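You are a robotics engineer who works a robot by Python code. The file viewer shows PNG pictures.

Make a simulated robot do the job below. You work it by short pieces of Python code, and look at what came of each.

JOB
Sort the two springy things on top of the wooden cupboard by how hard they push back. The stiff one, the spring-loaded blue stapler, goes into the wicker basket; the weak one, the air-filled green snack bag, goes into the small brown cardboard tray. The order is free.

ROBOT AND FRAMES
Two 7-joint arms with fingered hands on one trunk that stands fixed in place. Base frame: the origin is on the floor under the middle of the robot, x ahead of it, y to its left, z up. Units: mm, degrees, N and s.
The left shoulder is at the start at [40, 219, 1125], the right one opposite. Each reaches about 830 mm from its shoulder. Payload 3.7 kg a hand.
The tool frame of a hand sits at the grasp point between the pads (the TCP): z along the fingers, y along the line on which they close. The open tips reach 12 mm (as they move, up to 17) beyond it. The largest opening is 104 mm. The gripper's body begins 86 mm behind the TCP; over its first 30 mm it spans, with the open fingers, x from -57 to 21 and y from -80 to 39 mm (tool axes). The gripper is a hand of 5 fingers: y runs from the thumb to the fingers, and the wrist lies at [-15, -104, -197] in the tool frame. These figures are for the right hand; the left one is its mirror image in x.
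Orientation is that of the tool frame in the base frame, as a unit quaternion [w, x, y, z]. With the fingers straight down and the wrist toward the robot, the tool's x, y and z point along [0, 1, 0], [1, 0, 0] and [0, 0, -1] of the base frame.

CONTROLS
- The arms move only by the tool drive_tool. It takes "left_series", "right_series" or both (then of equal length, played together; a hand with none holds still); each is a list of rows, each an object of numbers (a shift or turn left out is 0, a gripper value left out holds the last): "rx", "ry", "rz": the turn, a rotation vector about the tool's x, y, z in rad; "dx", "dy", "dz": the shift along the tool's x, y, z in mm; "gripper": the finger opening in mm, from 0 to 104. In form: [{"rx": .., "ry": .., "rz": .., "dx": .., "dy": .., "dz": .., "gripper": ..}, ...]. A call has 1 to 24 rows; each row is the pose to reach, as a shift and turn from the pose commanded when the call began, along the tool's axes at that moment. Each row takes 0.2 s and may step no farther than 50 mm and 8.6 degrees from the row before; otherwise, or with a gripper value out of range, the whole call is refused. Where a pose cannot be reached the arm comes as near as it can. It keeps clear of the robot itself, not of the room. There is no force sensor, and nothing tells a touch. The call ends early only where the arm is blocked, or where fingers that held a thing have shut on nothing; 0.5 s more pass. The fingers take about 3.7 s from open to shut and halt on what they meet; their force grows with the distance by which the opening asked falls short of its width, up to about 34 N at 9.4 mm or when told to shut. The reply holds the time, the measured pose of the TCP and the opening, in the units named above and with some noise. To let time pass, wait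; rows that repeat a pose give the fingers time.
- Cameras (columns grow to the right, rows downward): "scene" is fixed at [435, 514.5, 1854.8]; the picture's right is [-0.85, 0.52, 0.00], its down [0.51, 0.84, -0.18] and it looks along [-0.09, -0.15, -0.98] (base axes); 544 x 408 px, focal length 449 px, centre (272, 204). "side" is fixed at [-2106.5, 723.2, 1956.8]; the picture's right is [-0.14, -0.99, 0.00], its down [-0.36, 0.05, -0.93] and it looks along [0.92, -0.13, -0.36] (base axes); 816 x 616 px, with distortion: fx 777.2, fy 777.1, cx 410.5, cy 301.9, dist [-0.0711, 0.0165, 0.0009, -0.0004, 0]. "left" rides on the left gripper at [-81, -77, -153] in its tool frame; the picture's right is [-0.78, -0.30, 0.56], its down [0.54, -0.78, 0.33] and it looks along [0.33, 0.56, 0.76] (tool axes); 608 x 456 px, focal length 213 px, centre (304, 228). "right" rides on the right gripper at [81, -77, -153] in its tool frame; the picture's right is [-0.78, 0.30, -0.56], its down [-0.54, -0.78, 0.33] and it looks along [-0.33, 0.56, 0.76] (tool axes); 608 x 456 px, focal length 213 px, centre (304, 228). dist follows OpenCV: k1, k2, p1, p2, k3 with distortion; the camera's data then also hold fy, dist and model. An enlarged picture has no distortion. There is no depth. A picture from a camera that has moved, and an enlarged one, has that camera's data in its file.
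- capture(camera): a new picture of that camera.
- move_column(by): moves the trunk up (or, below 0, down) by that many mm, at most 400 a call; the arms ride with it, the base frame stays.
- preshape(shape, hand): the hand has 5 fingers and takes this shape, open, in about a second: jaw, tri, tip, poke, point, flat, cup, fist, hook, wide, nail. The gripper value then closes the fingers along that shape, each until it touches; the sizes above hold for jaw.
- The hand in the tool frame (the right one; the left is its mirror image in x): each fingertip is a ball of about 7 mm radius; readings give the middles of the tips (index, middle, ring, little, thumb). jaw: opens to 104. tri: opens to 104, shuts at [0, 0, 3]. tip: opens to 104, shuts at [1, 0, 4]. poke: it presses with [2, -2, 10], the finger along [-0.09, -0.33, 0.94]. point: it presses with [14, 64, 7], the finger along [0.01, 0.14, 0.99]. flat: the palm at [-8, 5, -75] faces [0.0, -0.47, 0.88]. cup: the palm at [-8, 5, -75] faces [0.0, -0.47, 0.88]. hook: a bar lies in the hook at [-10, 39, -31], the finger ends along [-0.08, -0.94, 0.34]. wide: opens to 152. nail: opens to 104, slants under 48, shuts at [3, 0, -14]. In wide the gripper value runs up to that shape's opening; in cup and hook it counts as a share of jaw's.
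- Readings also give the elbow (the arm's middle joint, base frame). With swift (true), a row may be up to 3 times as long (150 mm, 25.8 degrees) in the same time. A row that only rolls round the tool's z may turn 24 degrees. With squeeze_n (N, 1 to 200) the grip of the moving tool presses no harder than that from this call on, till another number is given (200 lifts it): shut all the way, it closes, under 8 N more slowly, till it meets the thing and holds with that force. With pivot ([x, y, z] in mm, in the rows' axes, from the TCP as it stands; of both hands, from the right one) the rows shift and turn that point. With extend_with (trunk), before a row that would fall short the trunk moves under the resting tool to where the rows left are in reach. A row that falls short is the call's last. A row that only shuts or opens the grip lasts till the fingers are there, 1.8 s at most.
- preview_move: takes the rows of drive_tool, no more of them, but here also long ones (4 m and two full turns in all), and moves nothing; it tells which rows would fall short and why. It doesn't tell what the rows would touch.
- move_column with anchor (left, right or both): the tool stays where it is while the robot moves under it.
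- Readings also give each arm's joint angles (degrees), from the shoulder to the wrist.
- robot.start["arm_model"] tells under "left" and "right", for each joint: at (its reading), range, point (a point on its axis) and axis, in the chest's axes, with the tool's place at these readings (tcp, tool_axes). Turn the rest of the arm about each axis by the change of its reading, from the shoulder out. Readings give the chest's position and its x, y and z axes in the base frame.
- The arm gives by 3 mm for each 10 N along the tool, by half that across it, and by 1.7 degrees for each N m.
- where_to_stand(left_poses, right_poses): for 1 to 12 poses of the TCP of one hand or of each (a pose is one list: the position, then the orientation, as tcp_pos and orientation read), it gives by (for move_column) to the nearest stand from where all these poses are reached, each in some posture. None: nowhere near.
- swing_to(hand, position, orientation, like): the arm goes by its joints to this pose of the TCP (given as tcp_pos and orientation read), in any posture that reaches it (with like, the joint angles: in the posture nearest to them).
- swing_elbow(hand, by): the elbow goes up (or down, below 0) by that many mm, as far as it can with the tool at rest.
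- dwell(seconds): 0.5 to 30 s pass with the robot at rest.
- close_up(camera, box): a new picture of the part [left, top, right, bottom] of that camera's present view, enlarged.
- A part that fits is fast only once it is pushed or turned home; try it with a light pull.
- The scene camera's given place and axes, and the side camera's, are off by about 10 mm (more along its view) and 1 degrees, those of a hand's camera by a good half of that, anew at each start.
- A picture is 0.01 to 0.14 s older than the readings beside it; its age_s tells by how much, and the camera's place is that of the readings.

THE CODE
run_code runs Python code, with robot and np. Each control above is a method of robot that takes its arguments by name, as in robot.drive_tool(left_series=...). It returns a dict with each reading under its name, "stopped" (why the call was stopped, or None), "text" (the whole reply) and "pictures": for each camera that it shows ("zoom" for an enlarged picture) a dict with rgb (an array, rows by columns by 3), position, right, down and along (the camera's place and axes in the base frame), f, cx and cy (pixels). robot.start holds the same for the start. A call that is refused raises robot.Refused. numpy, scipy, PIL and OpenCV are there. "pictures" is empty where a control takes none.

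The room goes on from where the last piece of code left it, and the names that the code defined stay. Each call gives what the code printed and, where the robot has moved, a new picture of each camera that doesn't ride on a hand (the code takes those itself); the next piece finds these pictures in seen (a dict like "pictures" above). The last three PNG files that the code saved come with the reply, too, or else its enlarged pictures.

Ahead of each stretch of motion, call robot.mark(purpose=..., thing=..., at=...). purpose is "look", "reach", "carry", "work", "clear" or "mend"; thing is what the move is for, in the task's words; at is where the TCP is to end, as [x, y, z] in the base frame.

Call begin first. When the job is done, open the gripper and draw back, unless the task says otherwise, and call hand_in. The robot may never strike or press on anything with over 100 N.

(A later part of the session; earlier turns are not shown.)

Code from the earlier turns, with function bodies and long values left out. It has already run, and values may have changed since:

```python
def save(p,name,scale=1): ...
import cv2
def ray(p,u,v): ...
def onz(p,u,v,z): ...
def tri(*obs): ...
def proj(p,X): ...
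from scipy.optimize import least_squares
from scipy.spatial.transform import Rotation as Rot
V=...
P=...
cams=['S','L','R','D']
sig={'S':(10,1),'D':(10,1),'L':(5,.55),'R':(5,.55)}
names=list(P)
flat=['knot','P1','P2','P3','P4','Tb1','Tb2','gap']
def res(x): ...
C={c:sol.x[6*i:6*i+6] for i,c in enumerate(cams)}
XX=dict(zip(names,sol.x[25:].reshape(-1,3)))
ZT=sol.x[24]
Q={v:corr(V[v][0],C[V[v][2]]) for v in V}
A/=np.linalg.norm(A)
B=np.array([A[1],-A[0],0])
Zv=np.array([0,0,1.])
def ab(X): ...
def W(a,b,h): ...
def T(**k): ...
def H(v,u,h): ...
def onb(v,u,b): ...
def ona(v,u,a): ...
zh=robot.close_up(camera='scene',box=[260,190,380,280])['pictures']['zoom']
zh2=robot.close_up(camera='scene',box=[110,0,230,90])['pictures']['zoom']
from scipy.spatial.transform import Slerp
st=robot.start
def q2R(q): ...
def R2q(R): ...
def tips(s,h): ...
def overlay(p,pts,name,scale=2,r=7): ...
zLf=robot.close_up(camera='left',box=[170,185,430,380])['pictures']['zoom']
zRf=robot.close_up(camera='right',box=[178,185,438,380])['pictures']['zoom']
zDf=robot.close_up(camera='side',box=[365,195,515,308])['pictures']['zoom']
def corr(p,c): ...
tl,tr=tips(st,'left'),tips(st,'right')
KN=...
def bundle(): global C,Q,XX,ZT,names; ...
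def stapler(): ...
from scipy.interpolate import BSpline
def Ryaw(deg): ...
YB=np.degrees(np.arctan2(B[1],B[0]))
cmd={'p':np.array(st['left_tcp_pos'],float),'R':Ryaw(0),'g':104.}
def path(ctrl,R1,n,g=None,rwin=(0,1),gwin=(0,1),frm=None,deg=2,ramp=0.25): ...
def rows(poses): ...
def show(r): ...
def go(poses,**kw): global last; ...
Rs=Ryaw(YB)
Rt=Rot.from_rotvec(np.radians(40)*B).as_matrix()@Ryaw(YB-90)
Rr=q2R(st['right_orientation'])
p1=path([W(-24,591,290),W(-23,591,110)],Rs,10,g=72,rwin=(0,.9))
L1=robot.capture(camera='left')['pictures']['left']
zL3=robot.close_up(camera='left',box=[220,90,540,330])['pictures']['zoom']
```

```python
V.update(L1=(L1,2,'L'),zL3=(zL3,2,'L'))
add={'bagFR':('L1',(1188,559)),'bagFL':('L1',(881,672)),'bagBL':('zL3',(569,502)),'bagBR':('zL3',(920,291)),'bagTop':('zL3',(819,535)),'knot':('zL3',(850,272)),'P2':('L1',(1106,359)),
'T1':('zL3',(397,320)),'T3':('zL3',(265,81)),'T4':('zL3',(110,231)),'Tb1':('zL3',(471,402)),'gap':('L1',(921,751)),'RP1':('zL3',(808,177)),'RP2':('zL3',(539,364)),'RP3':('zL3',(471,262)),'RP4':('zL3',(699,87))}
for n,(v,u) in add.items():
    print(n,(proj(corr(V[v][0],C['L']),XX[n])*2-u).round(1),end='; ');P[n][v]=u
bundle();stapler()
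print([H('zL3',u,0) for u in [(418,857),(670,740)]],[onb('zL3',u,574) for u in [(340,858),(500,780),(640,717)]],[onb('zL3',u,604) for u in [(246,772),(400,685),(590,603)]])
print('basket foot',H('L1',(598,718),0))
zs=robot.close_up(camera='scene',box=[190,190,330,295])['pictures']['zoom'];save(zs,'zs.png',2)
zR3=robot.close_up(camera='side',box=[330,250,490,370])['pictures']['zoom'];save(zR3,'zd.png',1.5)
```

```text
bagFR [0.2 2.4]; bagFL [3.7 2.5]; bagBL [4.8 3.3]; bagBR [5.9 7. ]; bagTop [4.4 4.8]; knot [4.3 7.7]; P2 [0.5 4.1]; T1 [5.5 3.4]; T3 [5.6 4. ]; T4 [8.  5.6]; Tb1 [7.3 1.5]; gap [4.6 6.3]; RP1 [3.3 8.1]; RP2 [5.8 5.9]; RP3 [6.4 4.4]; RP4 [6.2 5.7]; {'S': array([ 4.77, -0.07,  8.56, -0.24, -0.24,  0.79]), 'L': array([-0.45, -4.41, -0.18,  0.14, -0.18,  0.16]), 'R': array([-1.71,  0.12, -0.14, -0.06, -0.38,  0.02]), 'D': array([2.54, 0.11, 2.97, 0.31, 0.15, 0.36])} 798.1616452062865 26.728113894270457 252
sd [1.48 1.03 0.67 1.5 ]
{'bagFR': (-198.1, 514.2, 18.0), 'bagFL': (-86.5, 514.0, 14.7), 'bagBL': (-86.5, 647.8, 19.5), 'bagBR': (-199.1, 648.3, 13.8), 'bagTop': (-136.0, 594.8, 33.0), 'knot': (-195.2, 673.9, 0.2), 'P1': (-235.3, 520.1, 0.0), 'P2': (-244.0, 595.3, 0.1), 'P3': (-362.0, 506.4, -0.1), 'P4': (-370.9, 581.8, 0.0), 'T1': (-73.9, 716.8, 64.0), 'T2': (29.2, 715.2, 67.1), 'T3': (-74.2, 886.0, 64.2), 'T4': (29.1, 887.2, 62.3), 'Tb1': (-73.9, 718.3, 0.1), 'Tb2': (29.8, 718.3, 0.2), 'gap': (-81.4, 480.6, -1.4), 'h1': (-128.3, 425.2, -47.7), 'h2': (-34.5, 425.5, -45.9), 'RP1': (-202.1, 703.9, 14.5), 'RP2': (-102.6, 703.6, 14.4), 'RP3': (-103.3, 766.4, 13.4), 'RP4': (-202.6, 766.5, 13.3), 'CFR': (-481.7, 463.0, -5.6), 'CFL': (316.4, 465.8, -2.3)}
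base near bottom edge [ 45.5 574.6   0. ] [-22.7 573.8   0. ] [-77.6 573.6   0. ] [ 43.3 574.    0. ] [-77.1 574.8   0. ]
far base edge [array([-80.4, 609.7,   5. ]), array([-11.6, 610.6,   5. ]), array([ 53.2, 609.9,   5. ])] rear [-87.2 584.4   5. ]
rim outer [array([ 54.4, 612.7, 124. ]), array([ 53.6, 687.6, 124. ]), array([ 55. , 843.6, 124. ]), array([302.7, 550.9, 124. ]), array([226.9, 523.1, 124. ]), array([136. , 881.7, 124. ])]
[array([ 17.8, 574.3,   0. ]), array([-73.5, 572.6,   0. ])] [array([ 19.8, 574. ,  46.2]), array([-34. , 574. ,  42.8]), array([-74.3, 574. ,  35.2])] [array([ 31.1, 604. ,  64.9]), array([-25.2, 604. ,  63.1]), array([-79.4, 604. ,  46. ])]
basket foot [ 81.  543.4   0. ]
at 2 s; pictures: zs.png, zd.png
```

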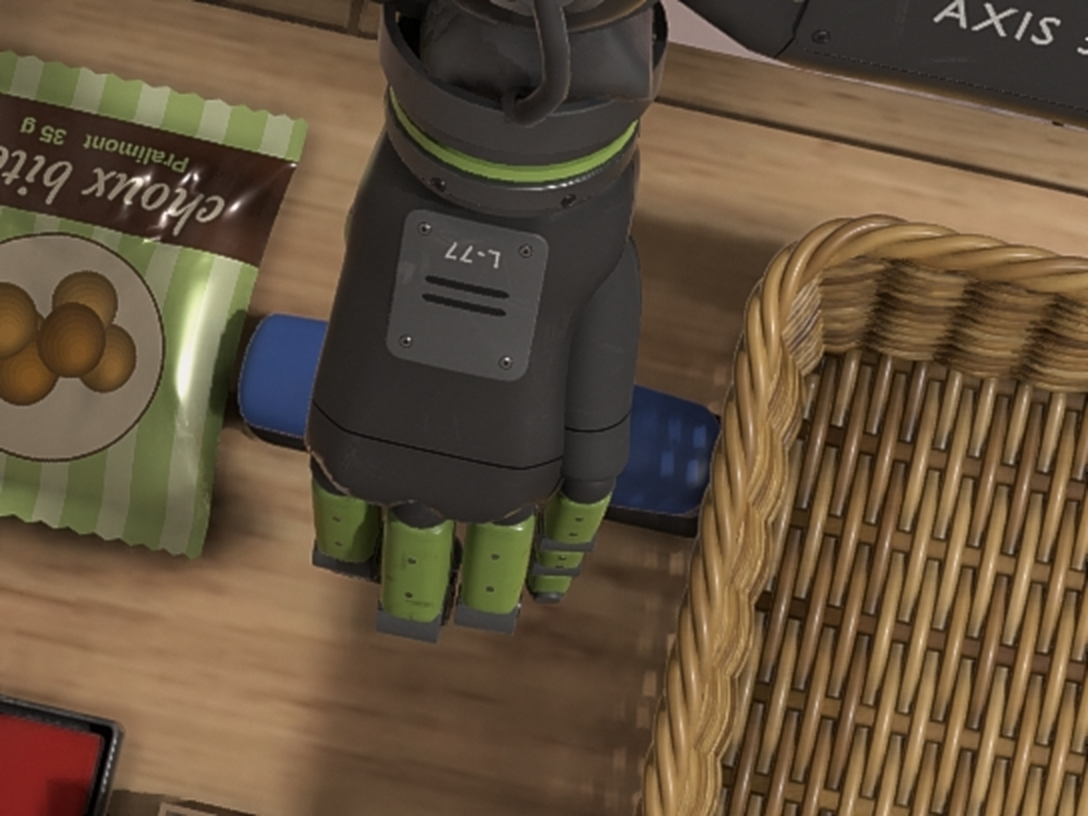

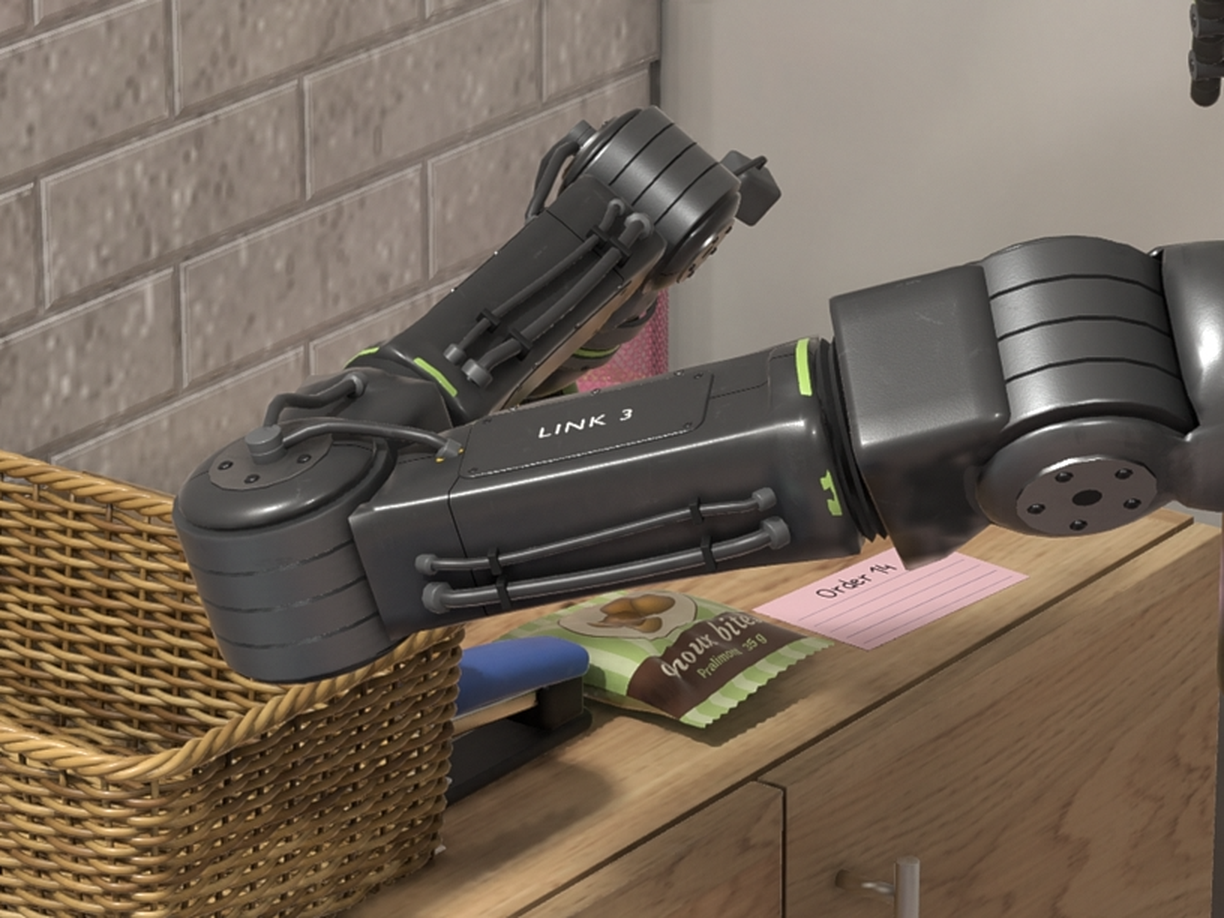

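```python
G1=W(-19,592,45)
robot.mark(purpose='reach',thing='blue stapler',at=G1.round(1).tolist())
p=path([G1],Rs,5,g=56)+[(G1,Rs,0)]
r=go(p,squeeze_n=18)
L2=robot.close_up(camera='left',box=[220,170,460,350])['pictures']['zoom'];save(L2,'L2.png',2)
zs=robot.close_up(camera='scene',box=[190,190,330,295])['pictures']['zoom'];save(zs,'zs.png',2)
zR3=robot.close_up(camera='right',box=[0,80,160,200])['pictures']['zoom'];save(zR3,'zd.png',2)
```

```text
max step 15.9 mm 0.0 deg
stopped None t 6.6 tcp [430.4, 406.9, 845.3] ab [-20.3 591.9  47.1] err [ 0.9 -1.   2.1] rot err [ 0.32 -0.13  0.13] open 27.5
 tips [[-5.8, 20.6, 4.4], [11.1, 19.1, 2.4], [27.2, 18.8, -0.3], [41.3, 18.3, -12.1], [-1.4, -24.4, 2.8]] 
 joints [27.8, 70.6, -34.6, 120.4, 35.8, -90.3, 83.8] elbow [107.2, 515.1, 1030.4] chest [1.3, 2.0, 1125.0]
at 7 s; pictures: scene, side, L2.png, zs.png, zd.png
```

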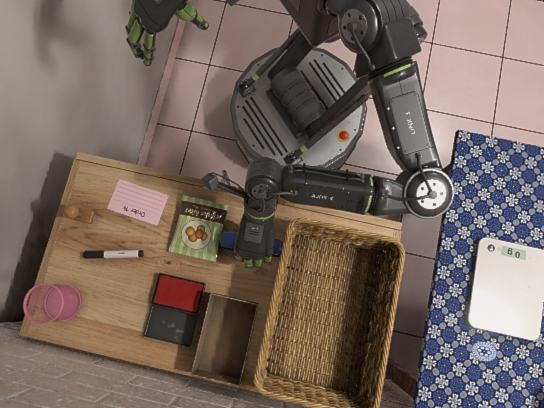

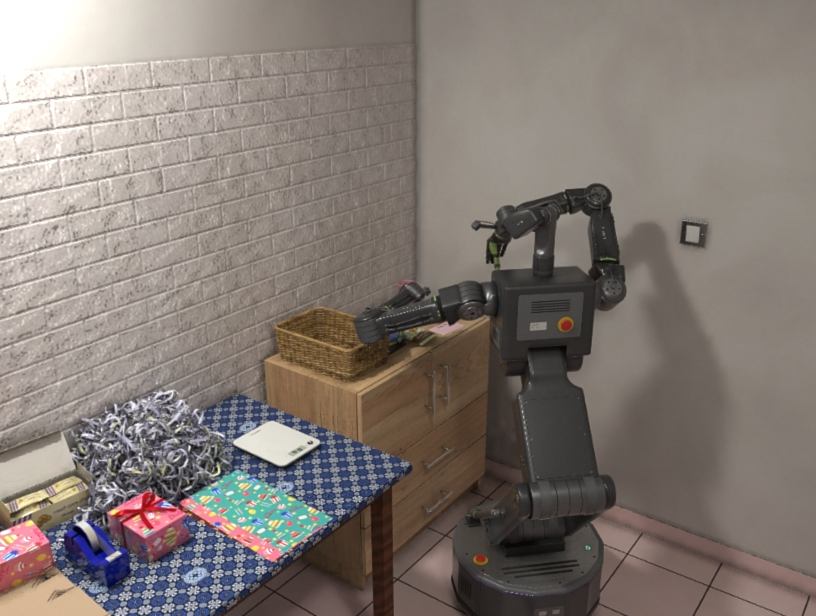

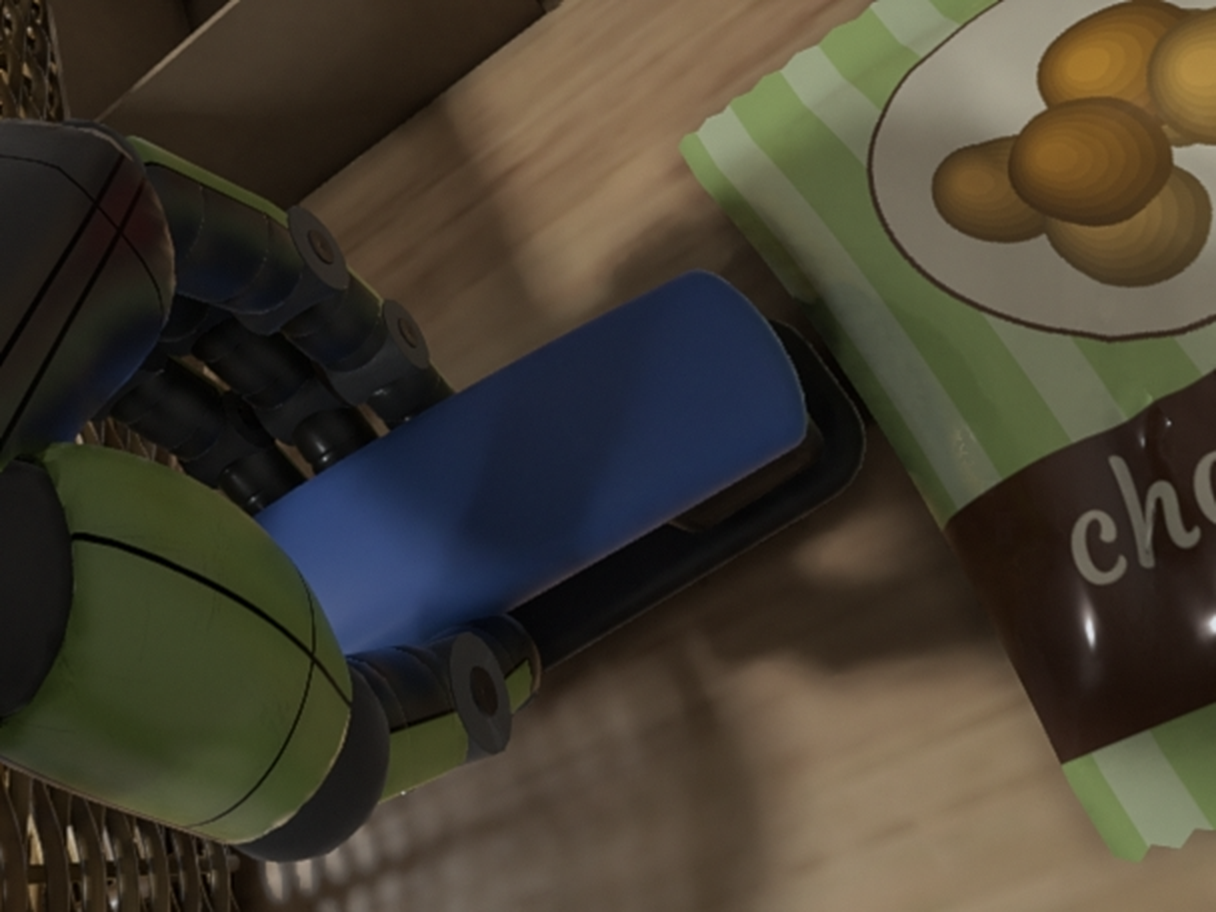

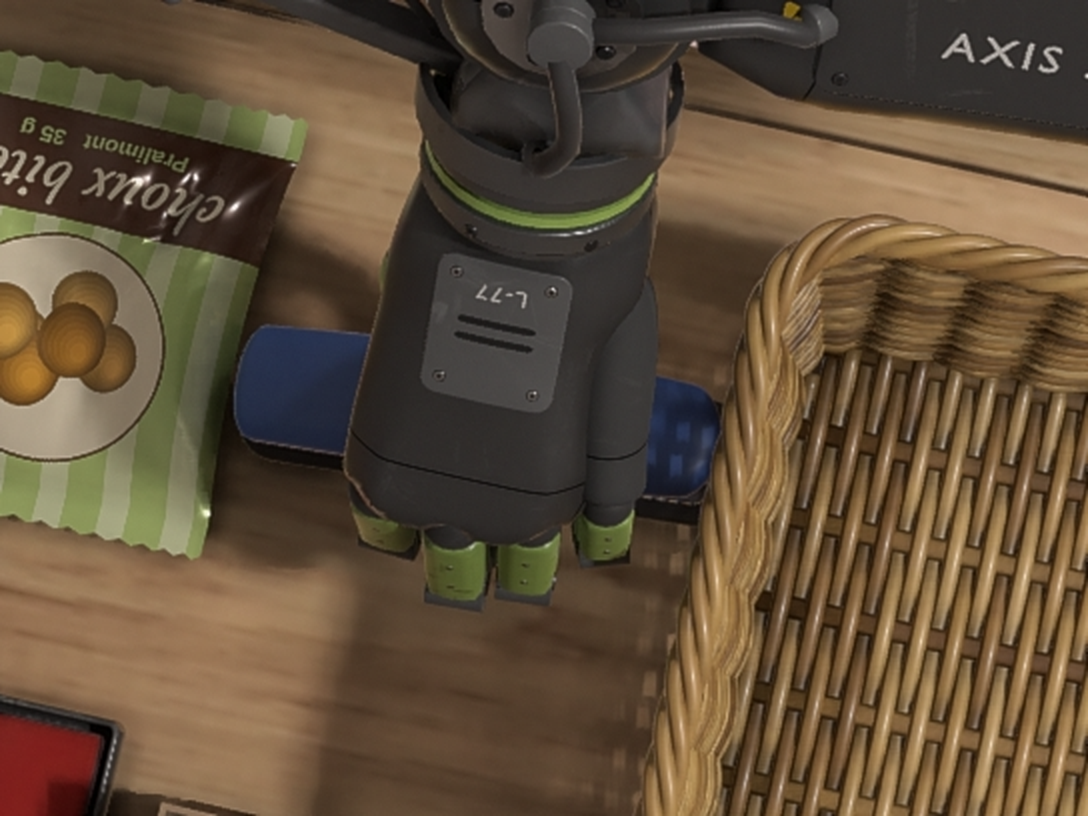

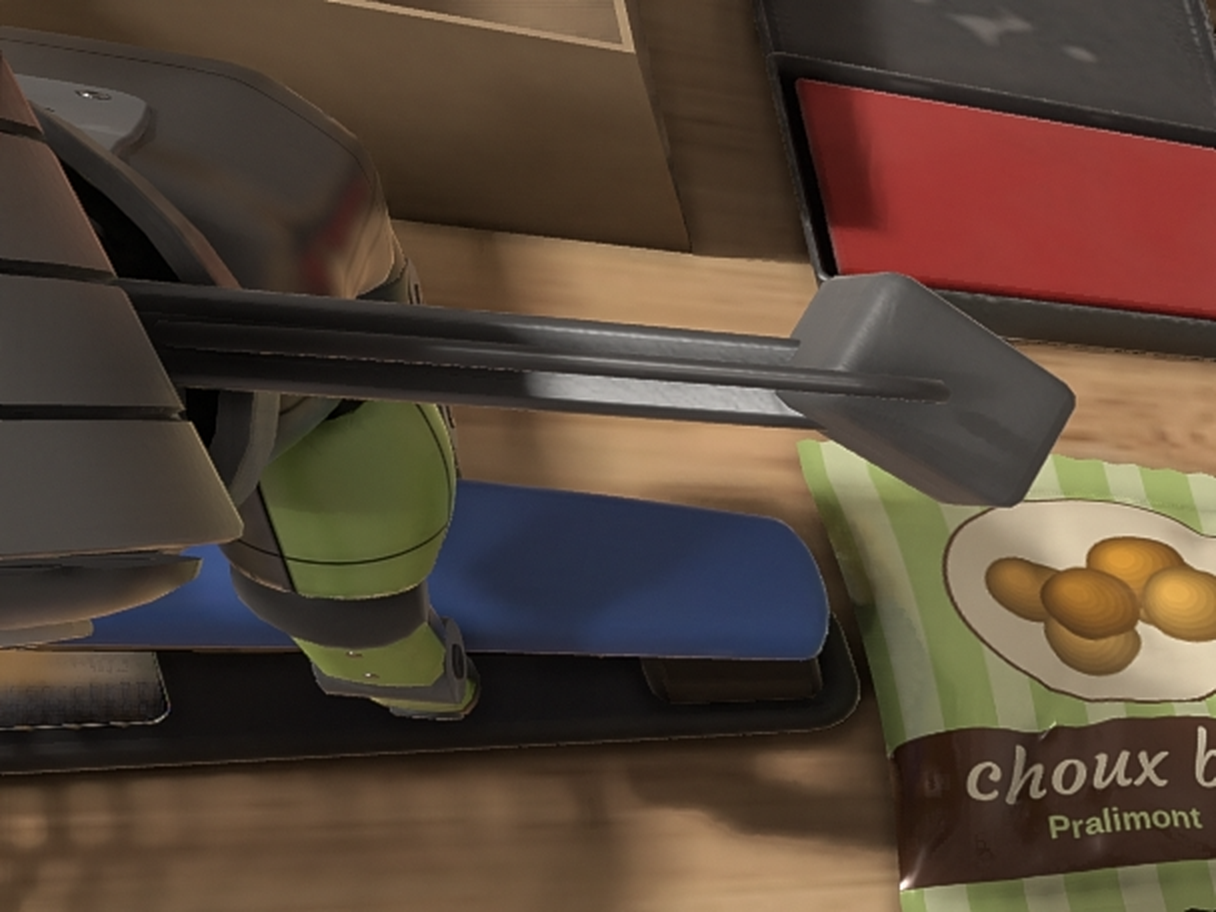

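```python
def ortho(p,a0,a1,b0,b1,h,res=0.5):
    aa,bb=np.meshgrid(np.arange(a0,a1,res),np.arange(b0,b1,res))
    X=aa[...,None]*A+bb[...,None]*B+(h+ZT)*Zv-p['position'];z=X@p['along']
    return cv2.remap(p['rgb'],(p['cx']+p['f']*(X@p['right'])/z-.5).astype('f4'),(p['cy']+p['f']*(X@p['down'])/z-.5).astype('f4'),cv2.INTER_LINEAR)
def hp(i): g=cv2.cvtColor(i,cv2.COLOR_RGB2GRAY).astype('f4');return cv2.GaussianBlur(g,(0,0),1.5)-cv2.GaussianBlur(g,(0,0),12)
print([(h,round(float(np.corrcoef(hp(ortho(Q['zL2'],100,150,640,800,h)).ravel(),hp(ortho(Q['z2'],100,150,640,800,h)).ravel())[0,1]),2)) for h in range(-4,22)])
PL=W(175,690,53)
p=path([W(-19,592,75),W(-52,594,105),W(-52,600,200),W(20,635,232),W(172,690,228),W(175,690,120)],Rs,20)
print([ab(x[0]) for x in p])
pv=robot.preview_move(left_series=rows(p));print(pv['text'])
```

```text
[(-4, 0.87), (-3, 0.88), (-2, 0.89), (-1, 0.9), (0, 0.9), (1, 0.91), (2, 0.92), (3, 0.93), (4, 0.93), (5, 0.93), (6, 0.92), (7, 0.9), (8, 0.89), (9, 0.86), (10, 0.84), (11, 0.82), (12, 0.79), (13, 0.77), (14, 0.75), (15, 0.72), (16, 0.7), (17, 0.67), (18, 0.64), (19, 0.62), (20, 0.59), (21, 0.57)]
[array([-19.2, 592. ,  52.1]), array([-21. , 592.1,  64.3]), array([-27.5, 592.5,  80.3]), array([-41.7, 593.5,  97.7]), array([-50.1, 595.2, 123.8]), array([-52. , 597.1, 153.8]), array([-47.1, 601.2, 183.1]), array([-31.1, 610. , 206.6]), array([ -6.8, 621.9, 219.6]), array([ 20.3, 633.5, 226.1]), array([ 48.1, 644.6, 229.2]), array([ 76.3, 655.3, 230.2]), array([104.6, 665.6, 229.4]), array([131.8, 675.4, 221.2]), array([153.4, 683. , 202. ]), array([165.8, 687.2, 177.9]), array([171.4, 689.1, 156.3]), array([173.8, 689.8, 139.2]), array([174.7, 690. , 127. ]), array([175., 690., 120.])]
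max step 30.2 mm 0.0 deg
every row is in reach
left fingertips at the last pose, as now bent (base frame): [[379.0, 622.0, 916.0], [366.0, 633.0, 917.0], [355.0, 644.0, 920.0], [343.0, 654.0, 932.0], [345.0, 593.0, 917.0]]
at 7 s; pictures: scene, side
```

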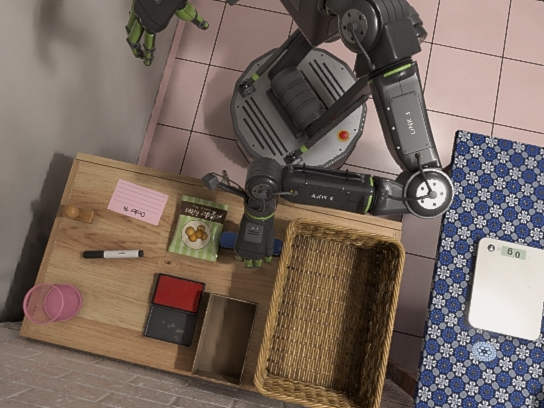

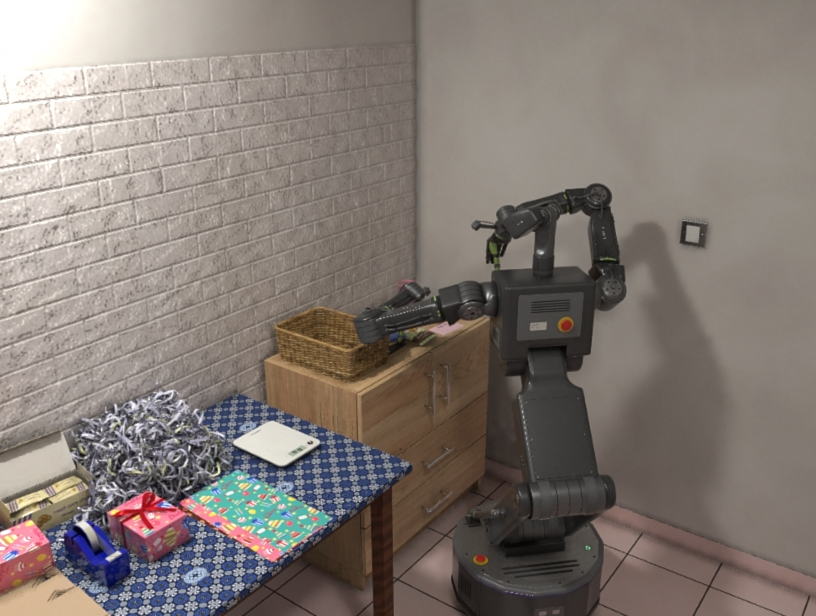

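```python
PL=W(171,690,51)
p=path([W(-19,592,75),W(-52,594,105),W(-52,600,195),W(20,635,226),W(169,690,222),W(171,690,95)],Rs,20)
robot.mark(purpose='carry',thing='blue stapler',at=PL.round(1).tolist())
r=go(p)
L3=robot.close_up(camera='left',box=[220,170,460,350])['pictures']['zoom'];save(L3,'L3.png',2)
zs=robot.close_up(camera='scene',box=[150,180,420,382])['pictures']['zoom'];save(zs,'zs.png',2)
```

```text
max step 30.7 mm 0.0 deg
stopped None t 11.0 tcp [364.2, 609.4, 895.0] ab [169.1 689.5  96.8] err [ 1.  -1.7  1.8] rot err [-0.04 -0.11  0.02] open 23.0
 tips [[-6.0, 18.1, 4.7], [11.4, 15.6, 2.6], [26.4, 17.0, 0.5], [43.1, 15.4, -11.7], [-0.8, -20.7, 2.9]] 
 joints [43.8, 105.9, -60.7, 105.2, 62.4, -50.2, 64.2] elbow [-1.3, 528.5, 1182.7] chest [0.5, 2.7, 1125.3]
at 11 s; pictures: scene, side, L3.png, zs.png
```

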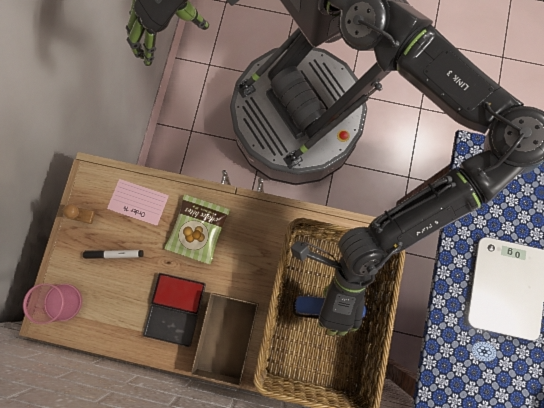

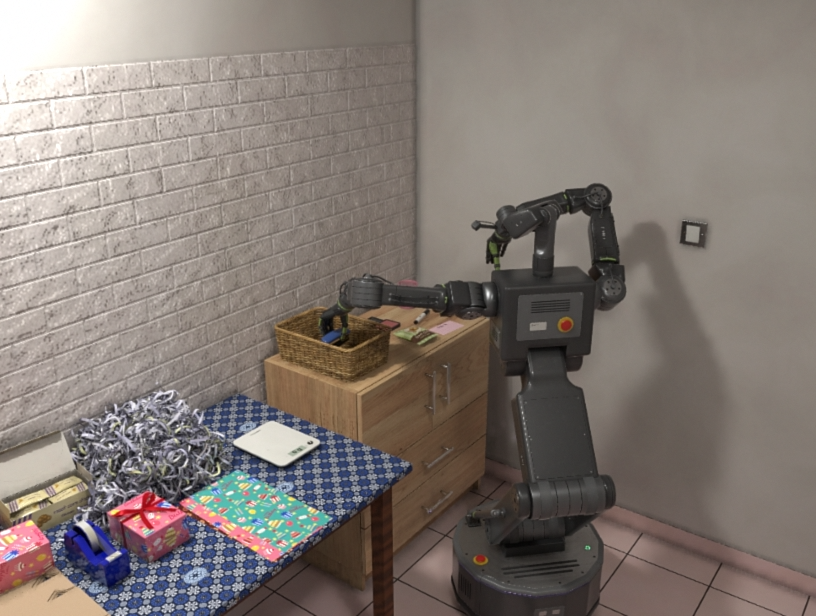

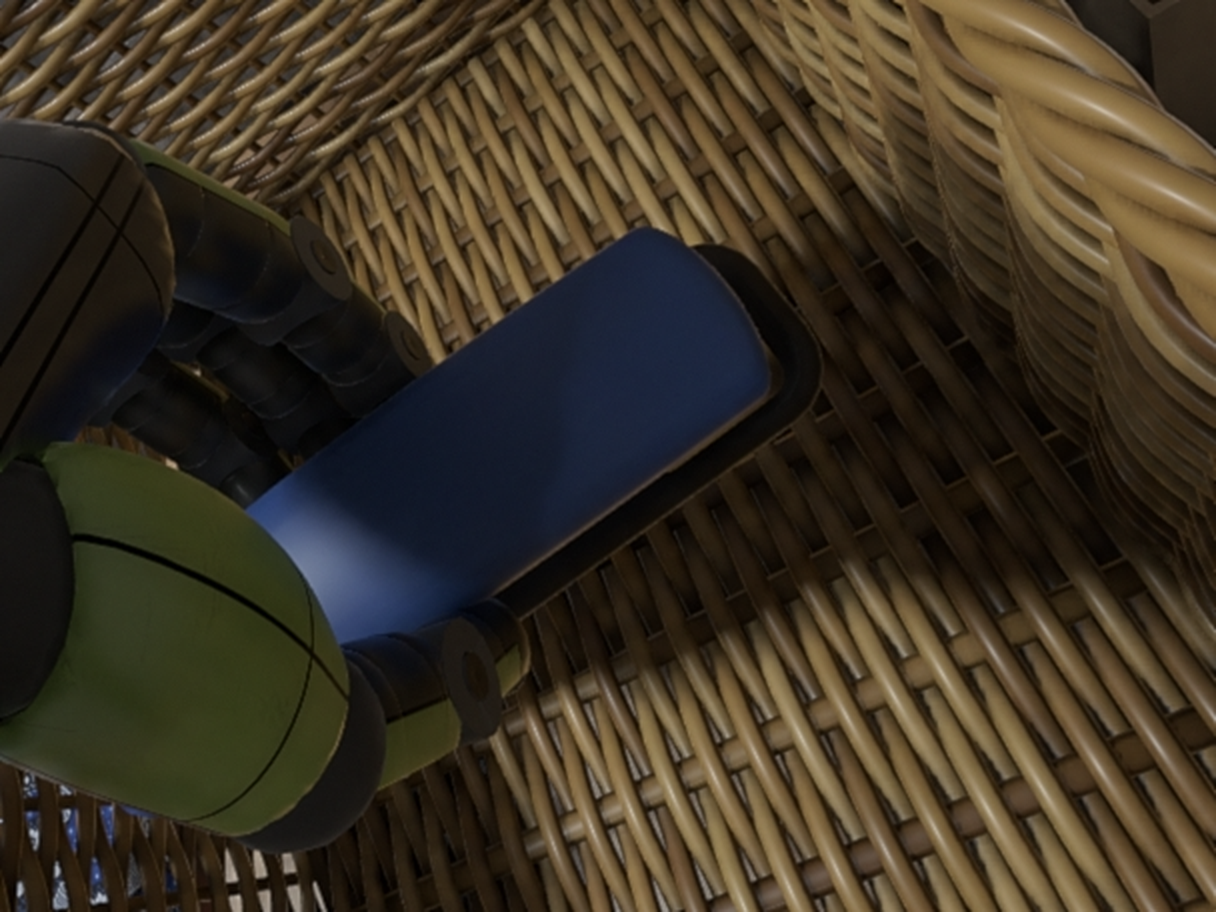

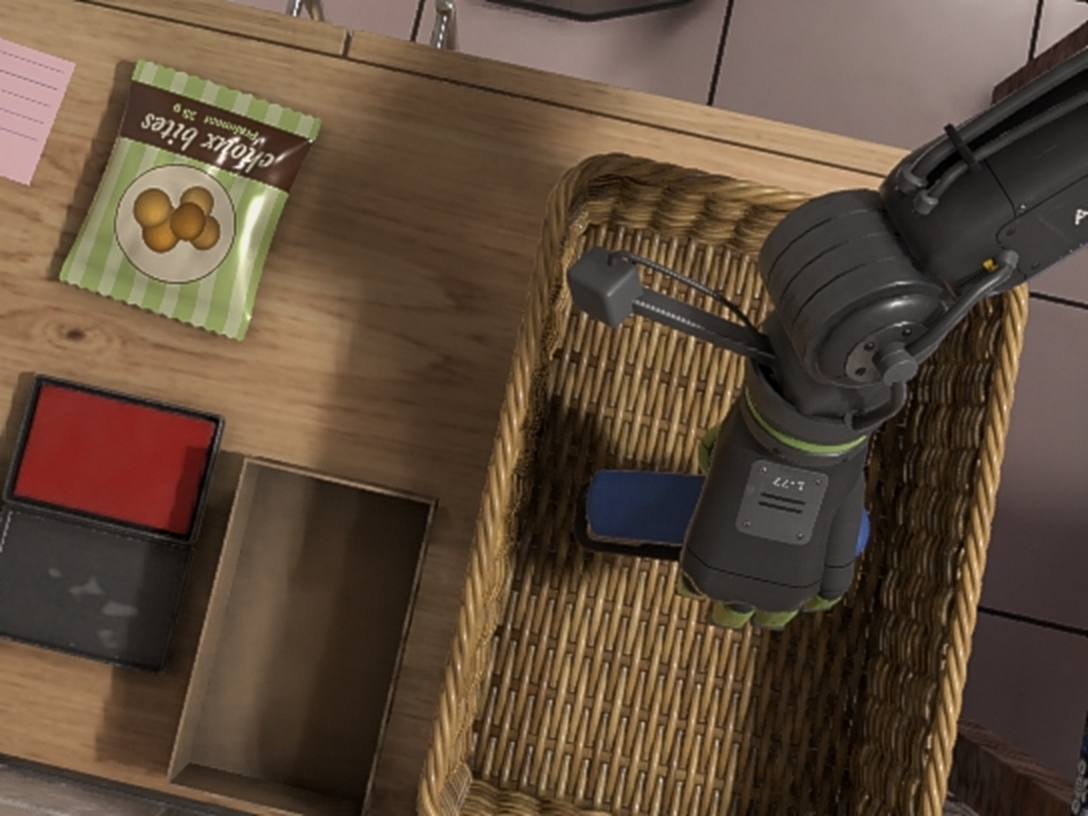

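```python
PL=W(171,690,49)
robot.mark(purpose='carry',thing='blue stapler',at=PL.round(1).tolist())
r=go(path([PL],Rs,5))
robot.mark(purpose='clear',thing='blue stapler',at=PL.round(1).tolist())
r=go([(PL,Rs,62)])
L4=robot.close_up(camera='left',box=[220,170,460,350])['pictures']['zoom'];save(L4,'L3.png',2)
z4=robot.close_up(camera='scene',box=[145,185,265,275])['pictures']['zoom'];save(z4,'zs.png',2)
zR4=robot.close_up(camera='right',box=[85,120,215,218])['pictures']['zoom'];save(zR4,'zd.png',2)
```

```text
max step 11.7 mm 0.0 deg
stopped None t 12.4 tcp [362.3, 610.5, 849.1] ab [171.2 689.   50.9] err [-0.9 -0.6  1.9] rot err [-0.06  0.15  0.02] open 23.2
 tips [[-6.0, 18.1, 4.7], [11.4, 15.6, 2.6], [26.4, 17.0, 0.5], [41.9, 17.3, -12.5], [-0.8, -20.7, 2.9]] 
 joints [41.5, 102.9, -65.6, 103.5, 55.6, -45.1, 70.3] elbow [12.8, 531.6, 1168.7] chest [0.8, 3.1, 1125.5]
max step 0.0 mm 0.0 deg
stopped None t 13.7 tcp [363.0, 609.5, 848.9] ab [170.  688.7  50.7] err [-0.2 -1.6  1.7] rot err [0.   0.   0.02] open 62.1
 tips [[-6.1, 38.2, 3.6], [11.0, 37.9, 4.1], [26.6, 38.5, -0.1], [42.8, 41.4, -12.4], [-0.1, -39.1, 3.4]] 
 joints [41.5, 102.9, -65.8, 103.4, 55.5, -44.8, 70.4] elbow [12.8, 531.6, 1168.7] chest [0.4, 3.5, 1125.5]
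at 14 s; pictures: scene, side, L3.png, zs.png, zd.png
```

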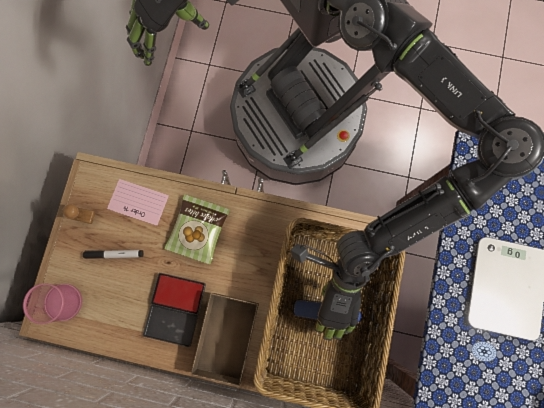

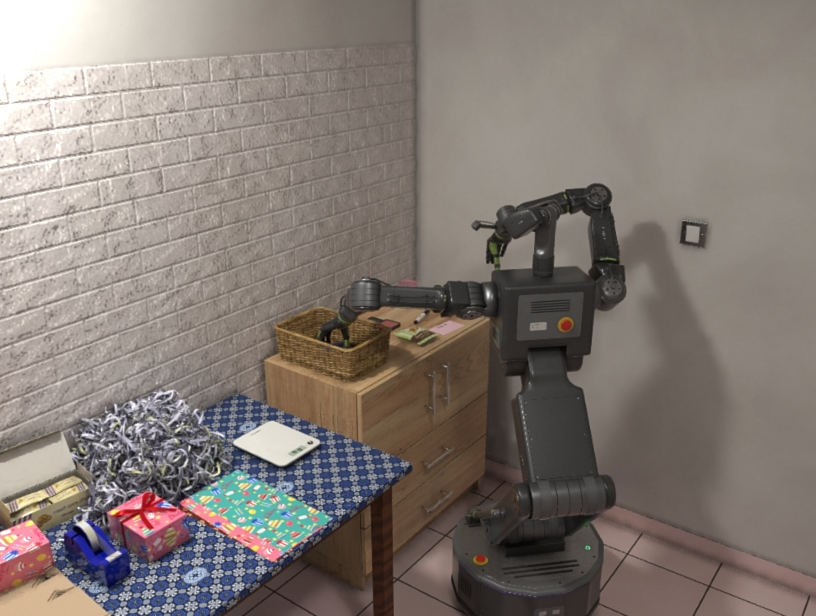

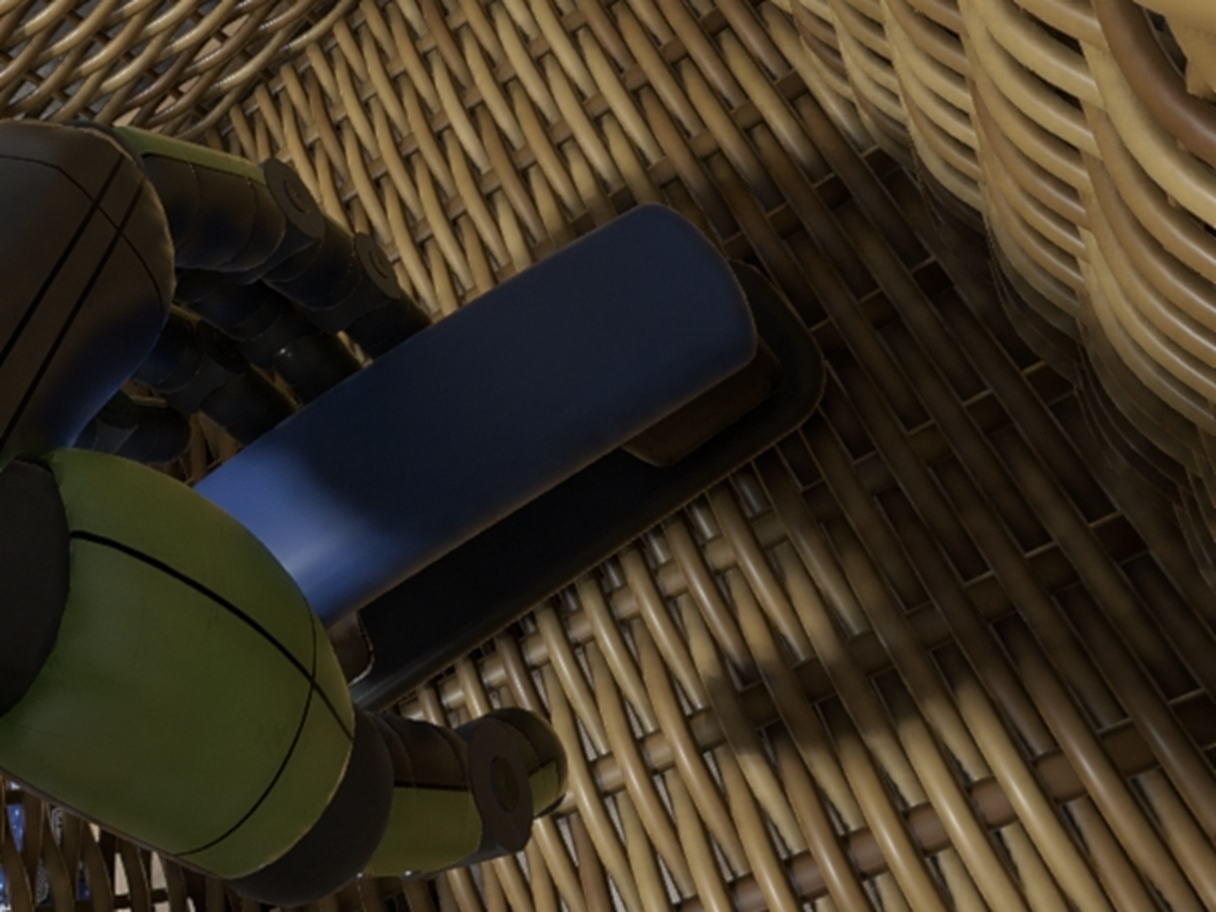

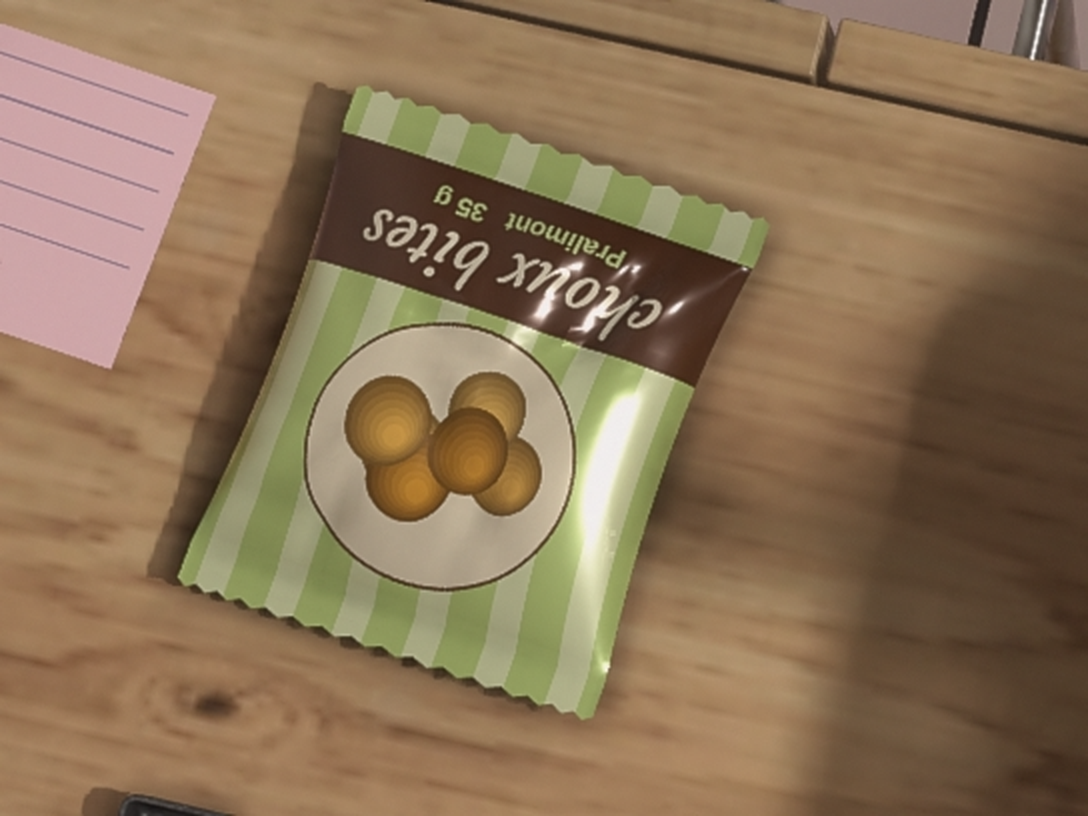

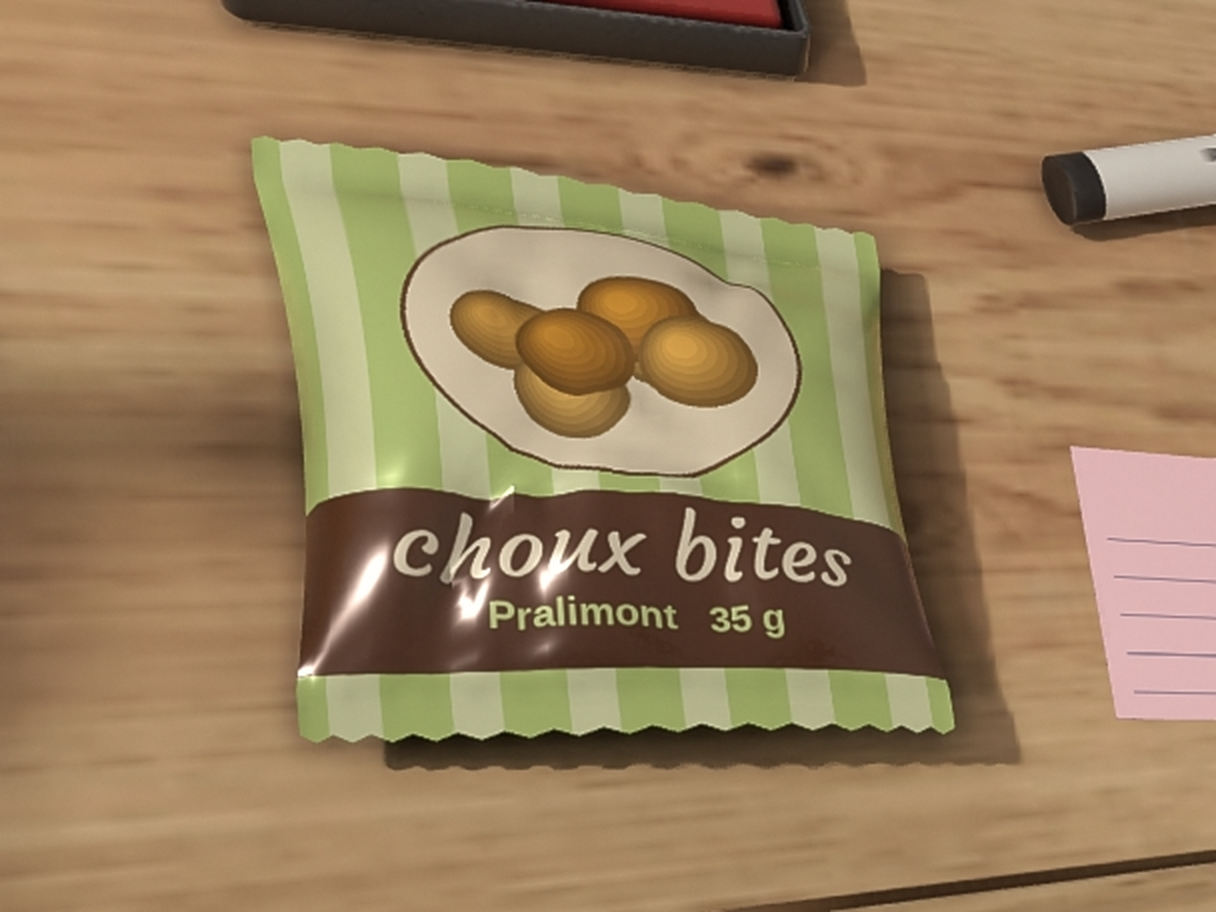

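```python
def addv(n,p,s,c): V[n]=(p,s,c);Q[n]=corr(p,C[c])
addv('z4',z4,2,'S');addv('zR4',zR4,2,'R')
cs=[T(z4=(358,85),zR4=(956,730)),T(z4=(769,219),zR4=(300,740)),T(z4=(592,720),zR4=(251,136)),T(z4=(178,581),zR4=(875,234))]
print(cs,T(z4=(468,451),zR4=(575,349)),T(z4=(213,704),zR4=(772,165)))
c=np.array([x[0] for x in cs]);bc=c.mean(0);ld=(c[2]+c[3]-c[0]-c[1])/2;wd=(c[1]+c[2]-c[0]-c[3])/2
print(bc,ld,wd,np.degrees(np.arctan2(ld[0],ld[1])),np.degrees(np.arctan2(-wd[1],wd[0])))
print('waist',H('z4',(280,340),17),H('z4',(663,465),17))
robot.mark(purpose='clear',thing='blue stapler',at=W(171,690,200).round(1).tolist())
r=robot.preshape(shape='wide',hand='left');show(r);cmd['g']=152.
```

```text
[(array([-195.5,  511.7,   18.5]), [0.3, 0.3]), (array([-83.9, 522.4,  14.7]), [0.0, 0.0]), (array([-97.4, 656.6,  18.6]), [0.2, 0.2]), (array([-209.3,  645.2,   14.1]), [0.4, 0.4])] (array([-141.5,  598.5,   32.8]), [0.1, 0.1]) (array([-195. ,  673.3,    0.8]), [0.4, 0.4])
[-146.52  583.97   16.48] [-13.65 133.85  -0.25] [111.75  11.05   0.35] -5.822883653576453 -5.647131443198642
waist [-198.5  580.1   17. ] [-95.2 590.2  17. ]
stopped None t 14.6 tcp [363.1, 609.5, 848.9] ab [169.9 688.8  50.7] err [-0.1 -1.6  1.7] rot err [0.   0.   0.02] open 150.6
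 tips [[-5.5, 81.5, -14.5], [11.1, 82.0, -11.2], [27.2, 79.5, -13.2], [45.0, 75.0, -34.9], [1.9, -82.5, -13.7]] 
 joints [41.5, 102.9, -65.8, 103.4, 55.5, -44.8, 70.4] elbow [12.8, 531.6, 1168.7] chest [0.4, 3.4, 1125.5]
at 15 s; pictures: scene, side
```

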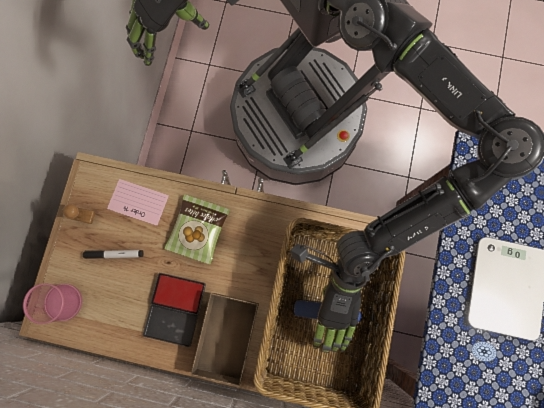

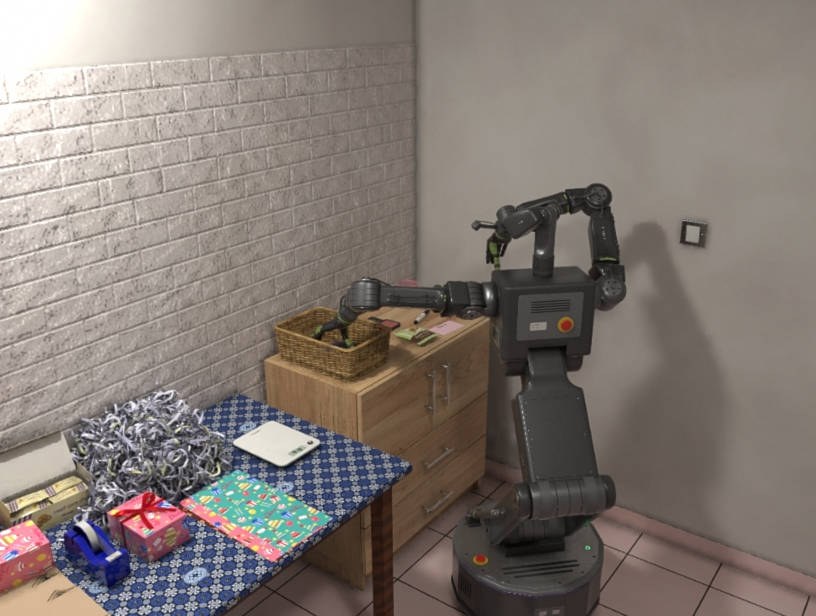

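```python
def Rax(v,deg): return Rot.from_rotvec(np.radians(deg)*np.array(v,float)).as_matrix()
def lean(R,deg): return R@Rax([0,1,0],deg)
Rb0=Ryaw(YB-95.75);lam=12
Rg=lean(Rb0,lam);print('z axis',Rg[:,2]@A,Rg[:,2]@B,Rg[2,2])
d=8
G2=W(bc[0],bc[1],12)-d*Rb0[:,0]
pre=G2-70*Rg[:,2]
p2=path([W(171,690,185),W(120,675,225),W(-125,570,200),pre],Rg,20,g=132,rwin=(.12,1),gwin=(.4,.9))
print([ab(x[0]) for x in p2])
print(robot.preview_move(left_series=rows(p2+[(G2,Rg,None)]))['text'])
for th,ph,b in ((35,0,788),(35,6,788),(45,6,788),(35,0,800),(35,6,800)):
    Rp=Rax(B,th)@lean(Ryaw(YB-90),lam+ph)
    ps=p2[3::4]+[(G2,Rg,None),(G2+[0,0,120],Rg,None),(W(10,b,150),Rp,None),(W(10,b,75),Rp,None)]
    print(th,ph,b,'wrist',ab(ps[-1][0]+Rp@[15,-104,-197]),robot.preview_move(left_series=rows(ps))['text'].split('\n')[0])
```

```text
z axis -0.020830269289520642 0.20686558693998766 -0.9781476007338056
[array([171. , 690. ,  57.2]), array([170.8, 689.9,  71.2]), array([170.3, 689.8,  91.2]), array([168.9, 689.4, 116.9]), array([165.8, 688.5, 148.4]), array([158.6, 686.4, 182.1]), array([139.3, 680.5, 208.7]), array([107.8, 668.6, 216. ]), array([ 75.8, 655.6, 217.3]), array([ 44. , 642.3, 216.3]), array([ 12.2, 628.8, 213.9]), array([-19.4, 615.3, 210.2]), array([-50.2, 602. , 202.2]), array([-79.3, 589.6, 188.4]), array([-104.7,  578.6,  167.8]), array([-122.9,  570.8,  143.4]), array([-133.8,  566.1,  120.6]), array([-139.8,  563.5,  101.9]), array([-142.9,  562.2,   88.4]), array([-144.3,  561.5,   80.5])]
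max step 70.0 mm 6.9 deg
every row is in reach
left fingertips at the last pose, as now bent (base frame): [[555.0, 236.0, 824.0], [567.0, 248.0, 825.0], [578.0, 259.0, 831.0], [585.0, 271.0, 855.0], [454.0, 368.0, 826.0]]
max step 263.7 mm 35.5 deg
35 0 788 wrist [-17.1 761.7 295.1] every row is in reach
max step 263.7 mm 35.6 deg
35 6 788 wrist [-14.9 741.4 291.9] every row is in reach
max step 263.7 mm 45.4 deg
45 6 788 wrist [-52.2 741.4 284.3] every row is in reach
max step 273.4 mm 35.5 deg
35 0 800 wrist [-17.1 773.7 295.1] every row is in reach
max step 273.4 mm 35.6 deg
35 6 800 wrist [-14.9 753.4 291.9] every row is in reach
at 15 s; pictures: scene, side
```

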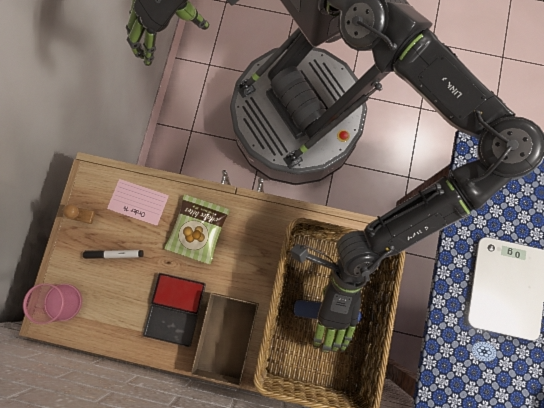

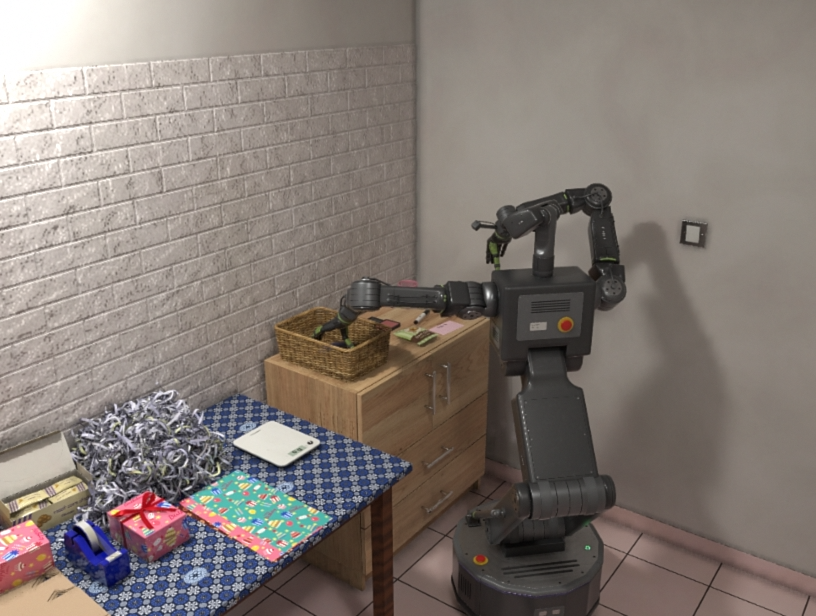

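```python
lam=10;d=6
Rg=lean(Rb0,lam)
G2=W(bc[0]+1,bc[1]+0.5,10)-d*Rb0[:,0]
pre=G2-55*Rg[:,2]
p2=path([W(171,690,170),W(120,675,200),W(-128,572,180),pre],Rg,19,g=130,rwin=(.12,1),gwin=(.4,.9))
robot.mark(purpose='reach',thing='green snack bag',at=G2.round(1).tolist())
r=go(p2)
L5=robot.close_up(camera='left',box=[200,150,500,375])['pictures']['zoom'];save(L5,'L3.png',2)
z5=robot.close_up(camera='scene',box=[150,180,420,382])['pictures']['zoom'];save(z5,'zs.png',2)
zR5=robot.close_up(camera='right',box=[20,70,240,235])['pictures']['zoom'];save(zR5,'zd.png',2)
```

```text
max step 34.7 mm 7.3 deg
stopped None t 18.9 tcp [502.9, 300.7, 862.9] ab [-146.5  567.3   64.7] err [ 0.6 -3.   0.6] rot err [-0.12 -0.17 -0.08] open 130.6
 tips [[-5.8, 71.1, -5.5], [10.5, 71.8, -4.0], [26.9, 73.1, -8.4], [43.3, 67.1, -26.7], [0.2, -70.8, -5.1]] 
 joints [46.2, 64.1, -45.4, 102.5, 78.7, -59.6, -24.5] elbow [159.4, 500.4, 1029.1] chest [1.6, 1.7, 1123.1]
at 19 s; pictures: scene, side, L3.png, zs.png, zd.png
```

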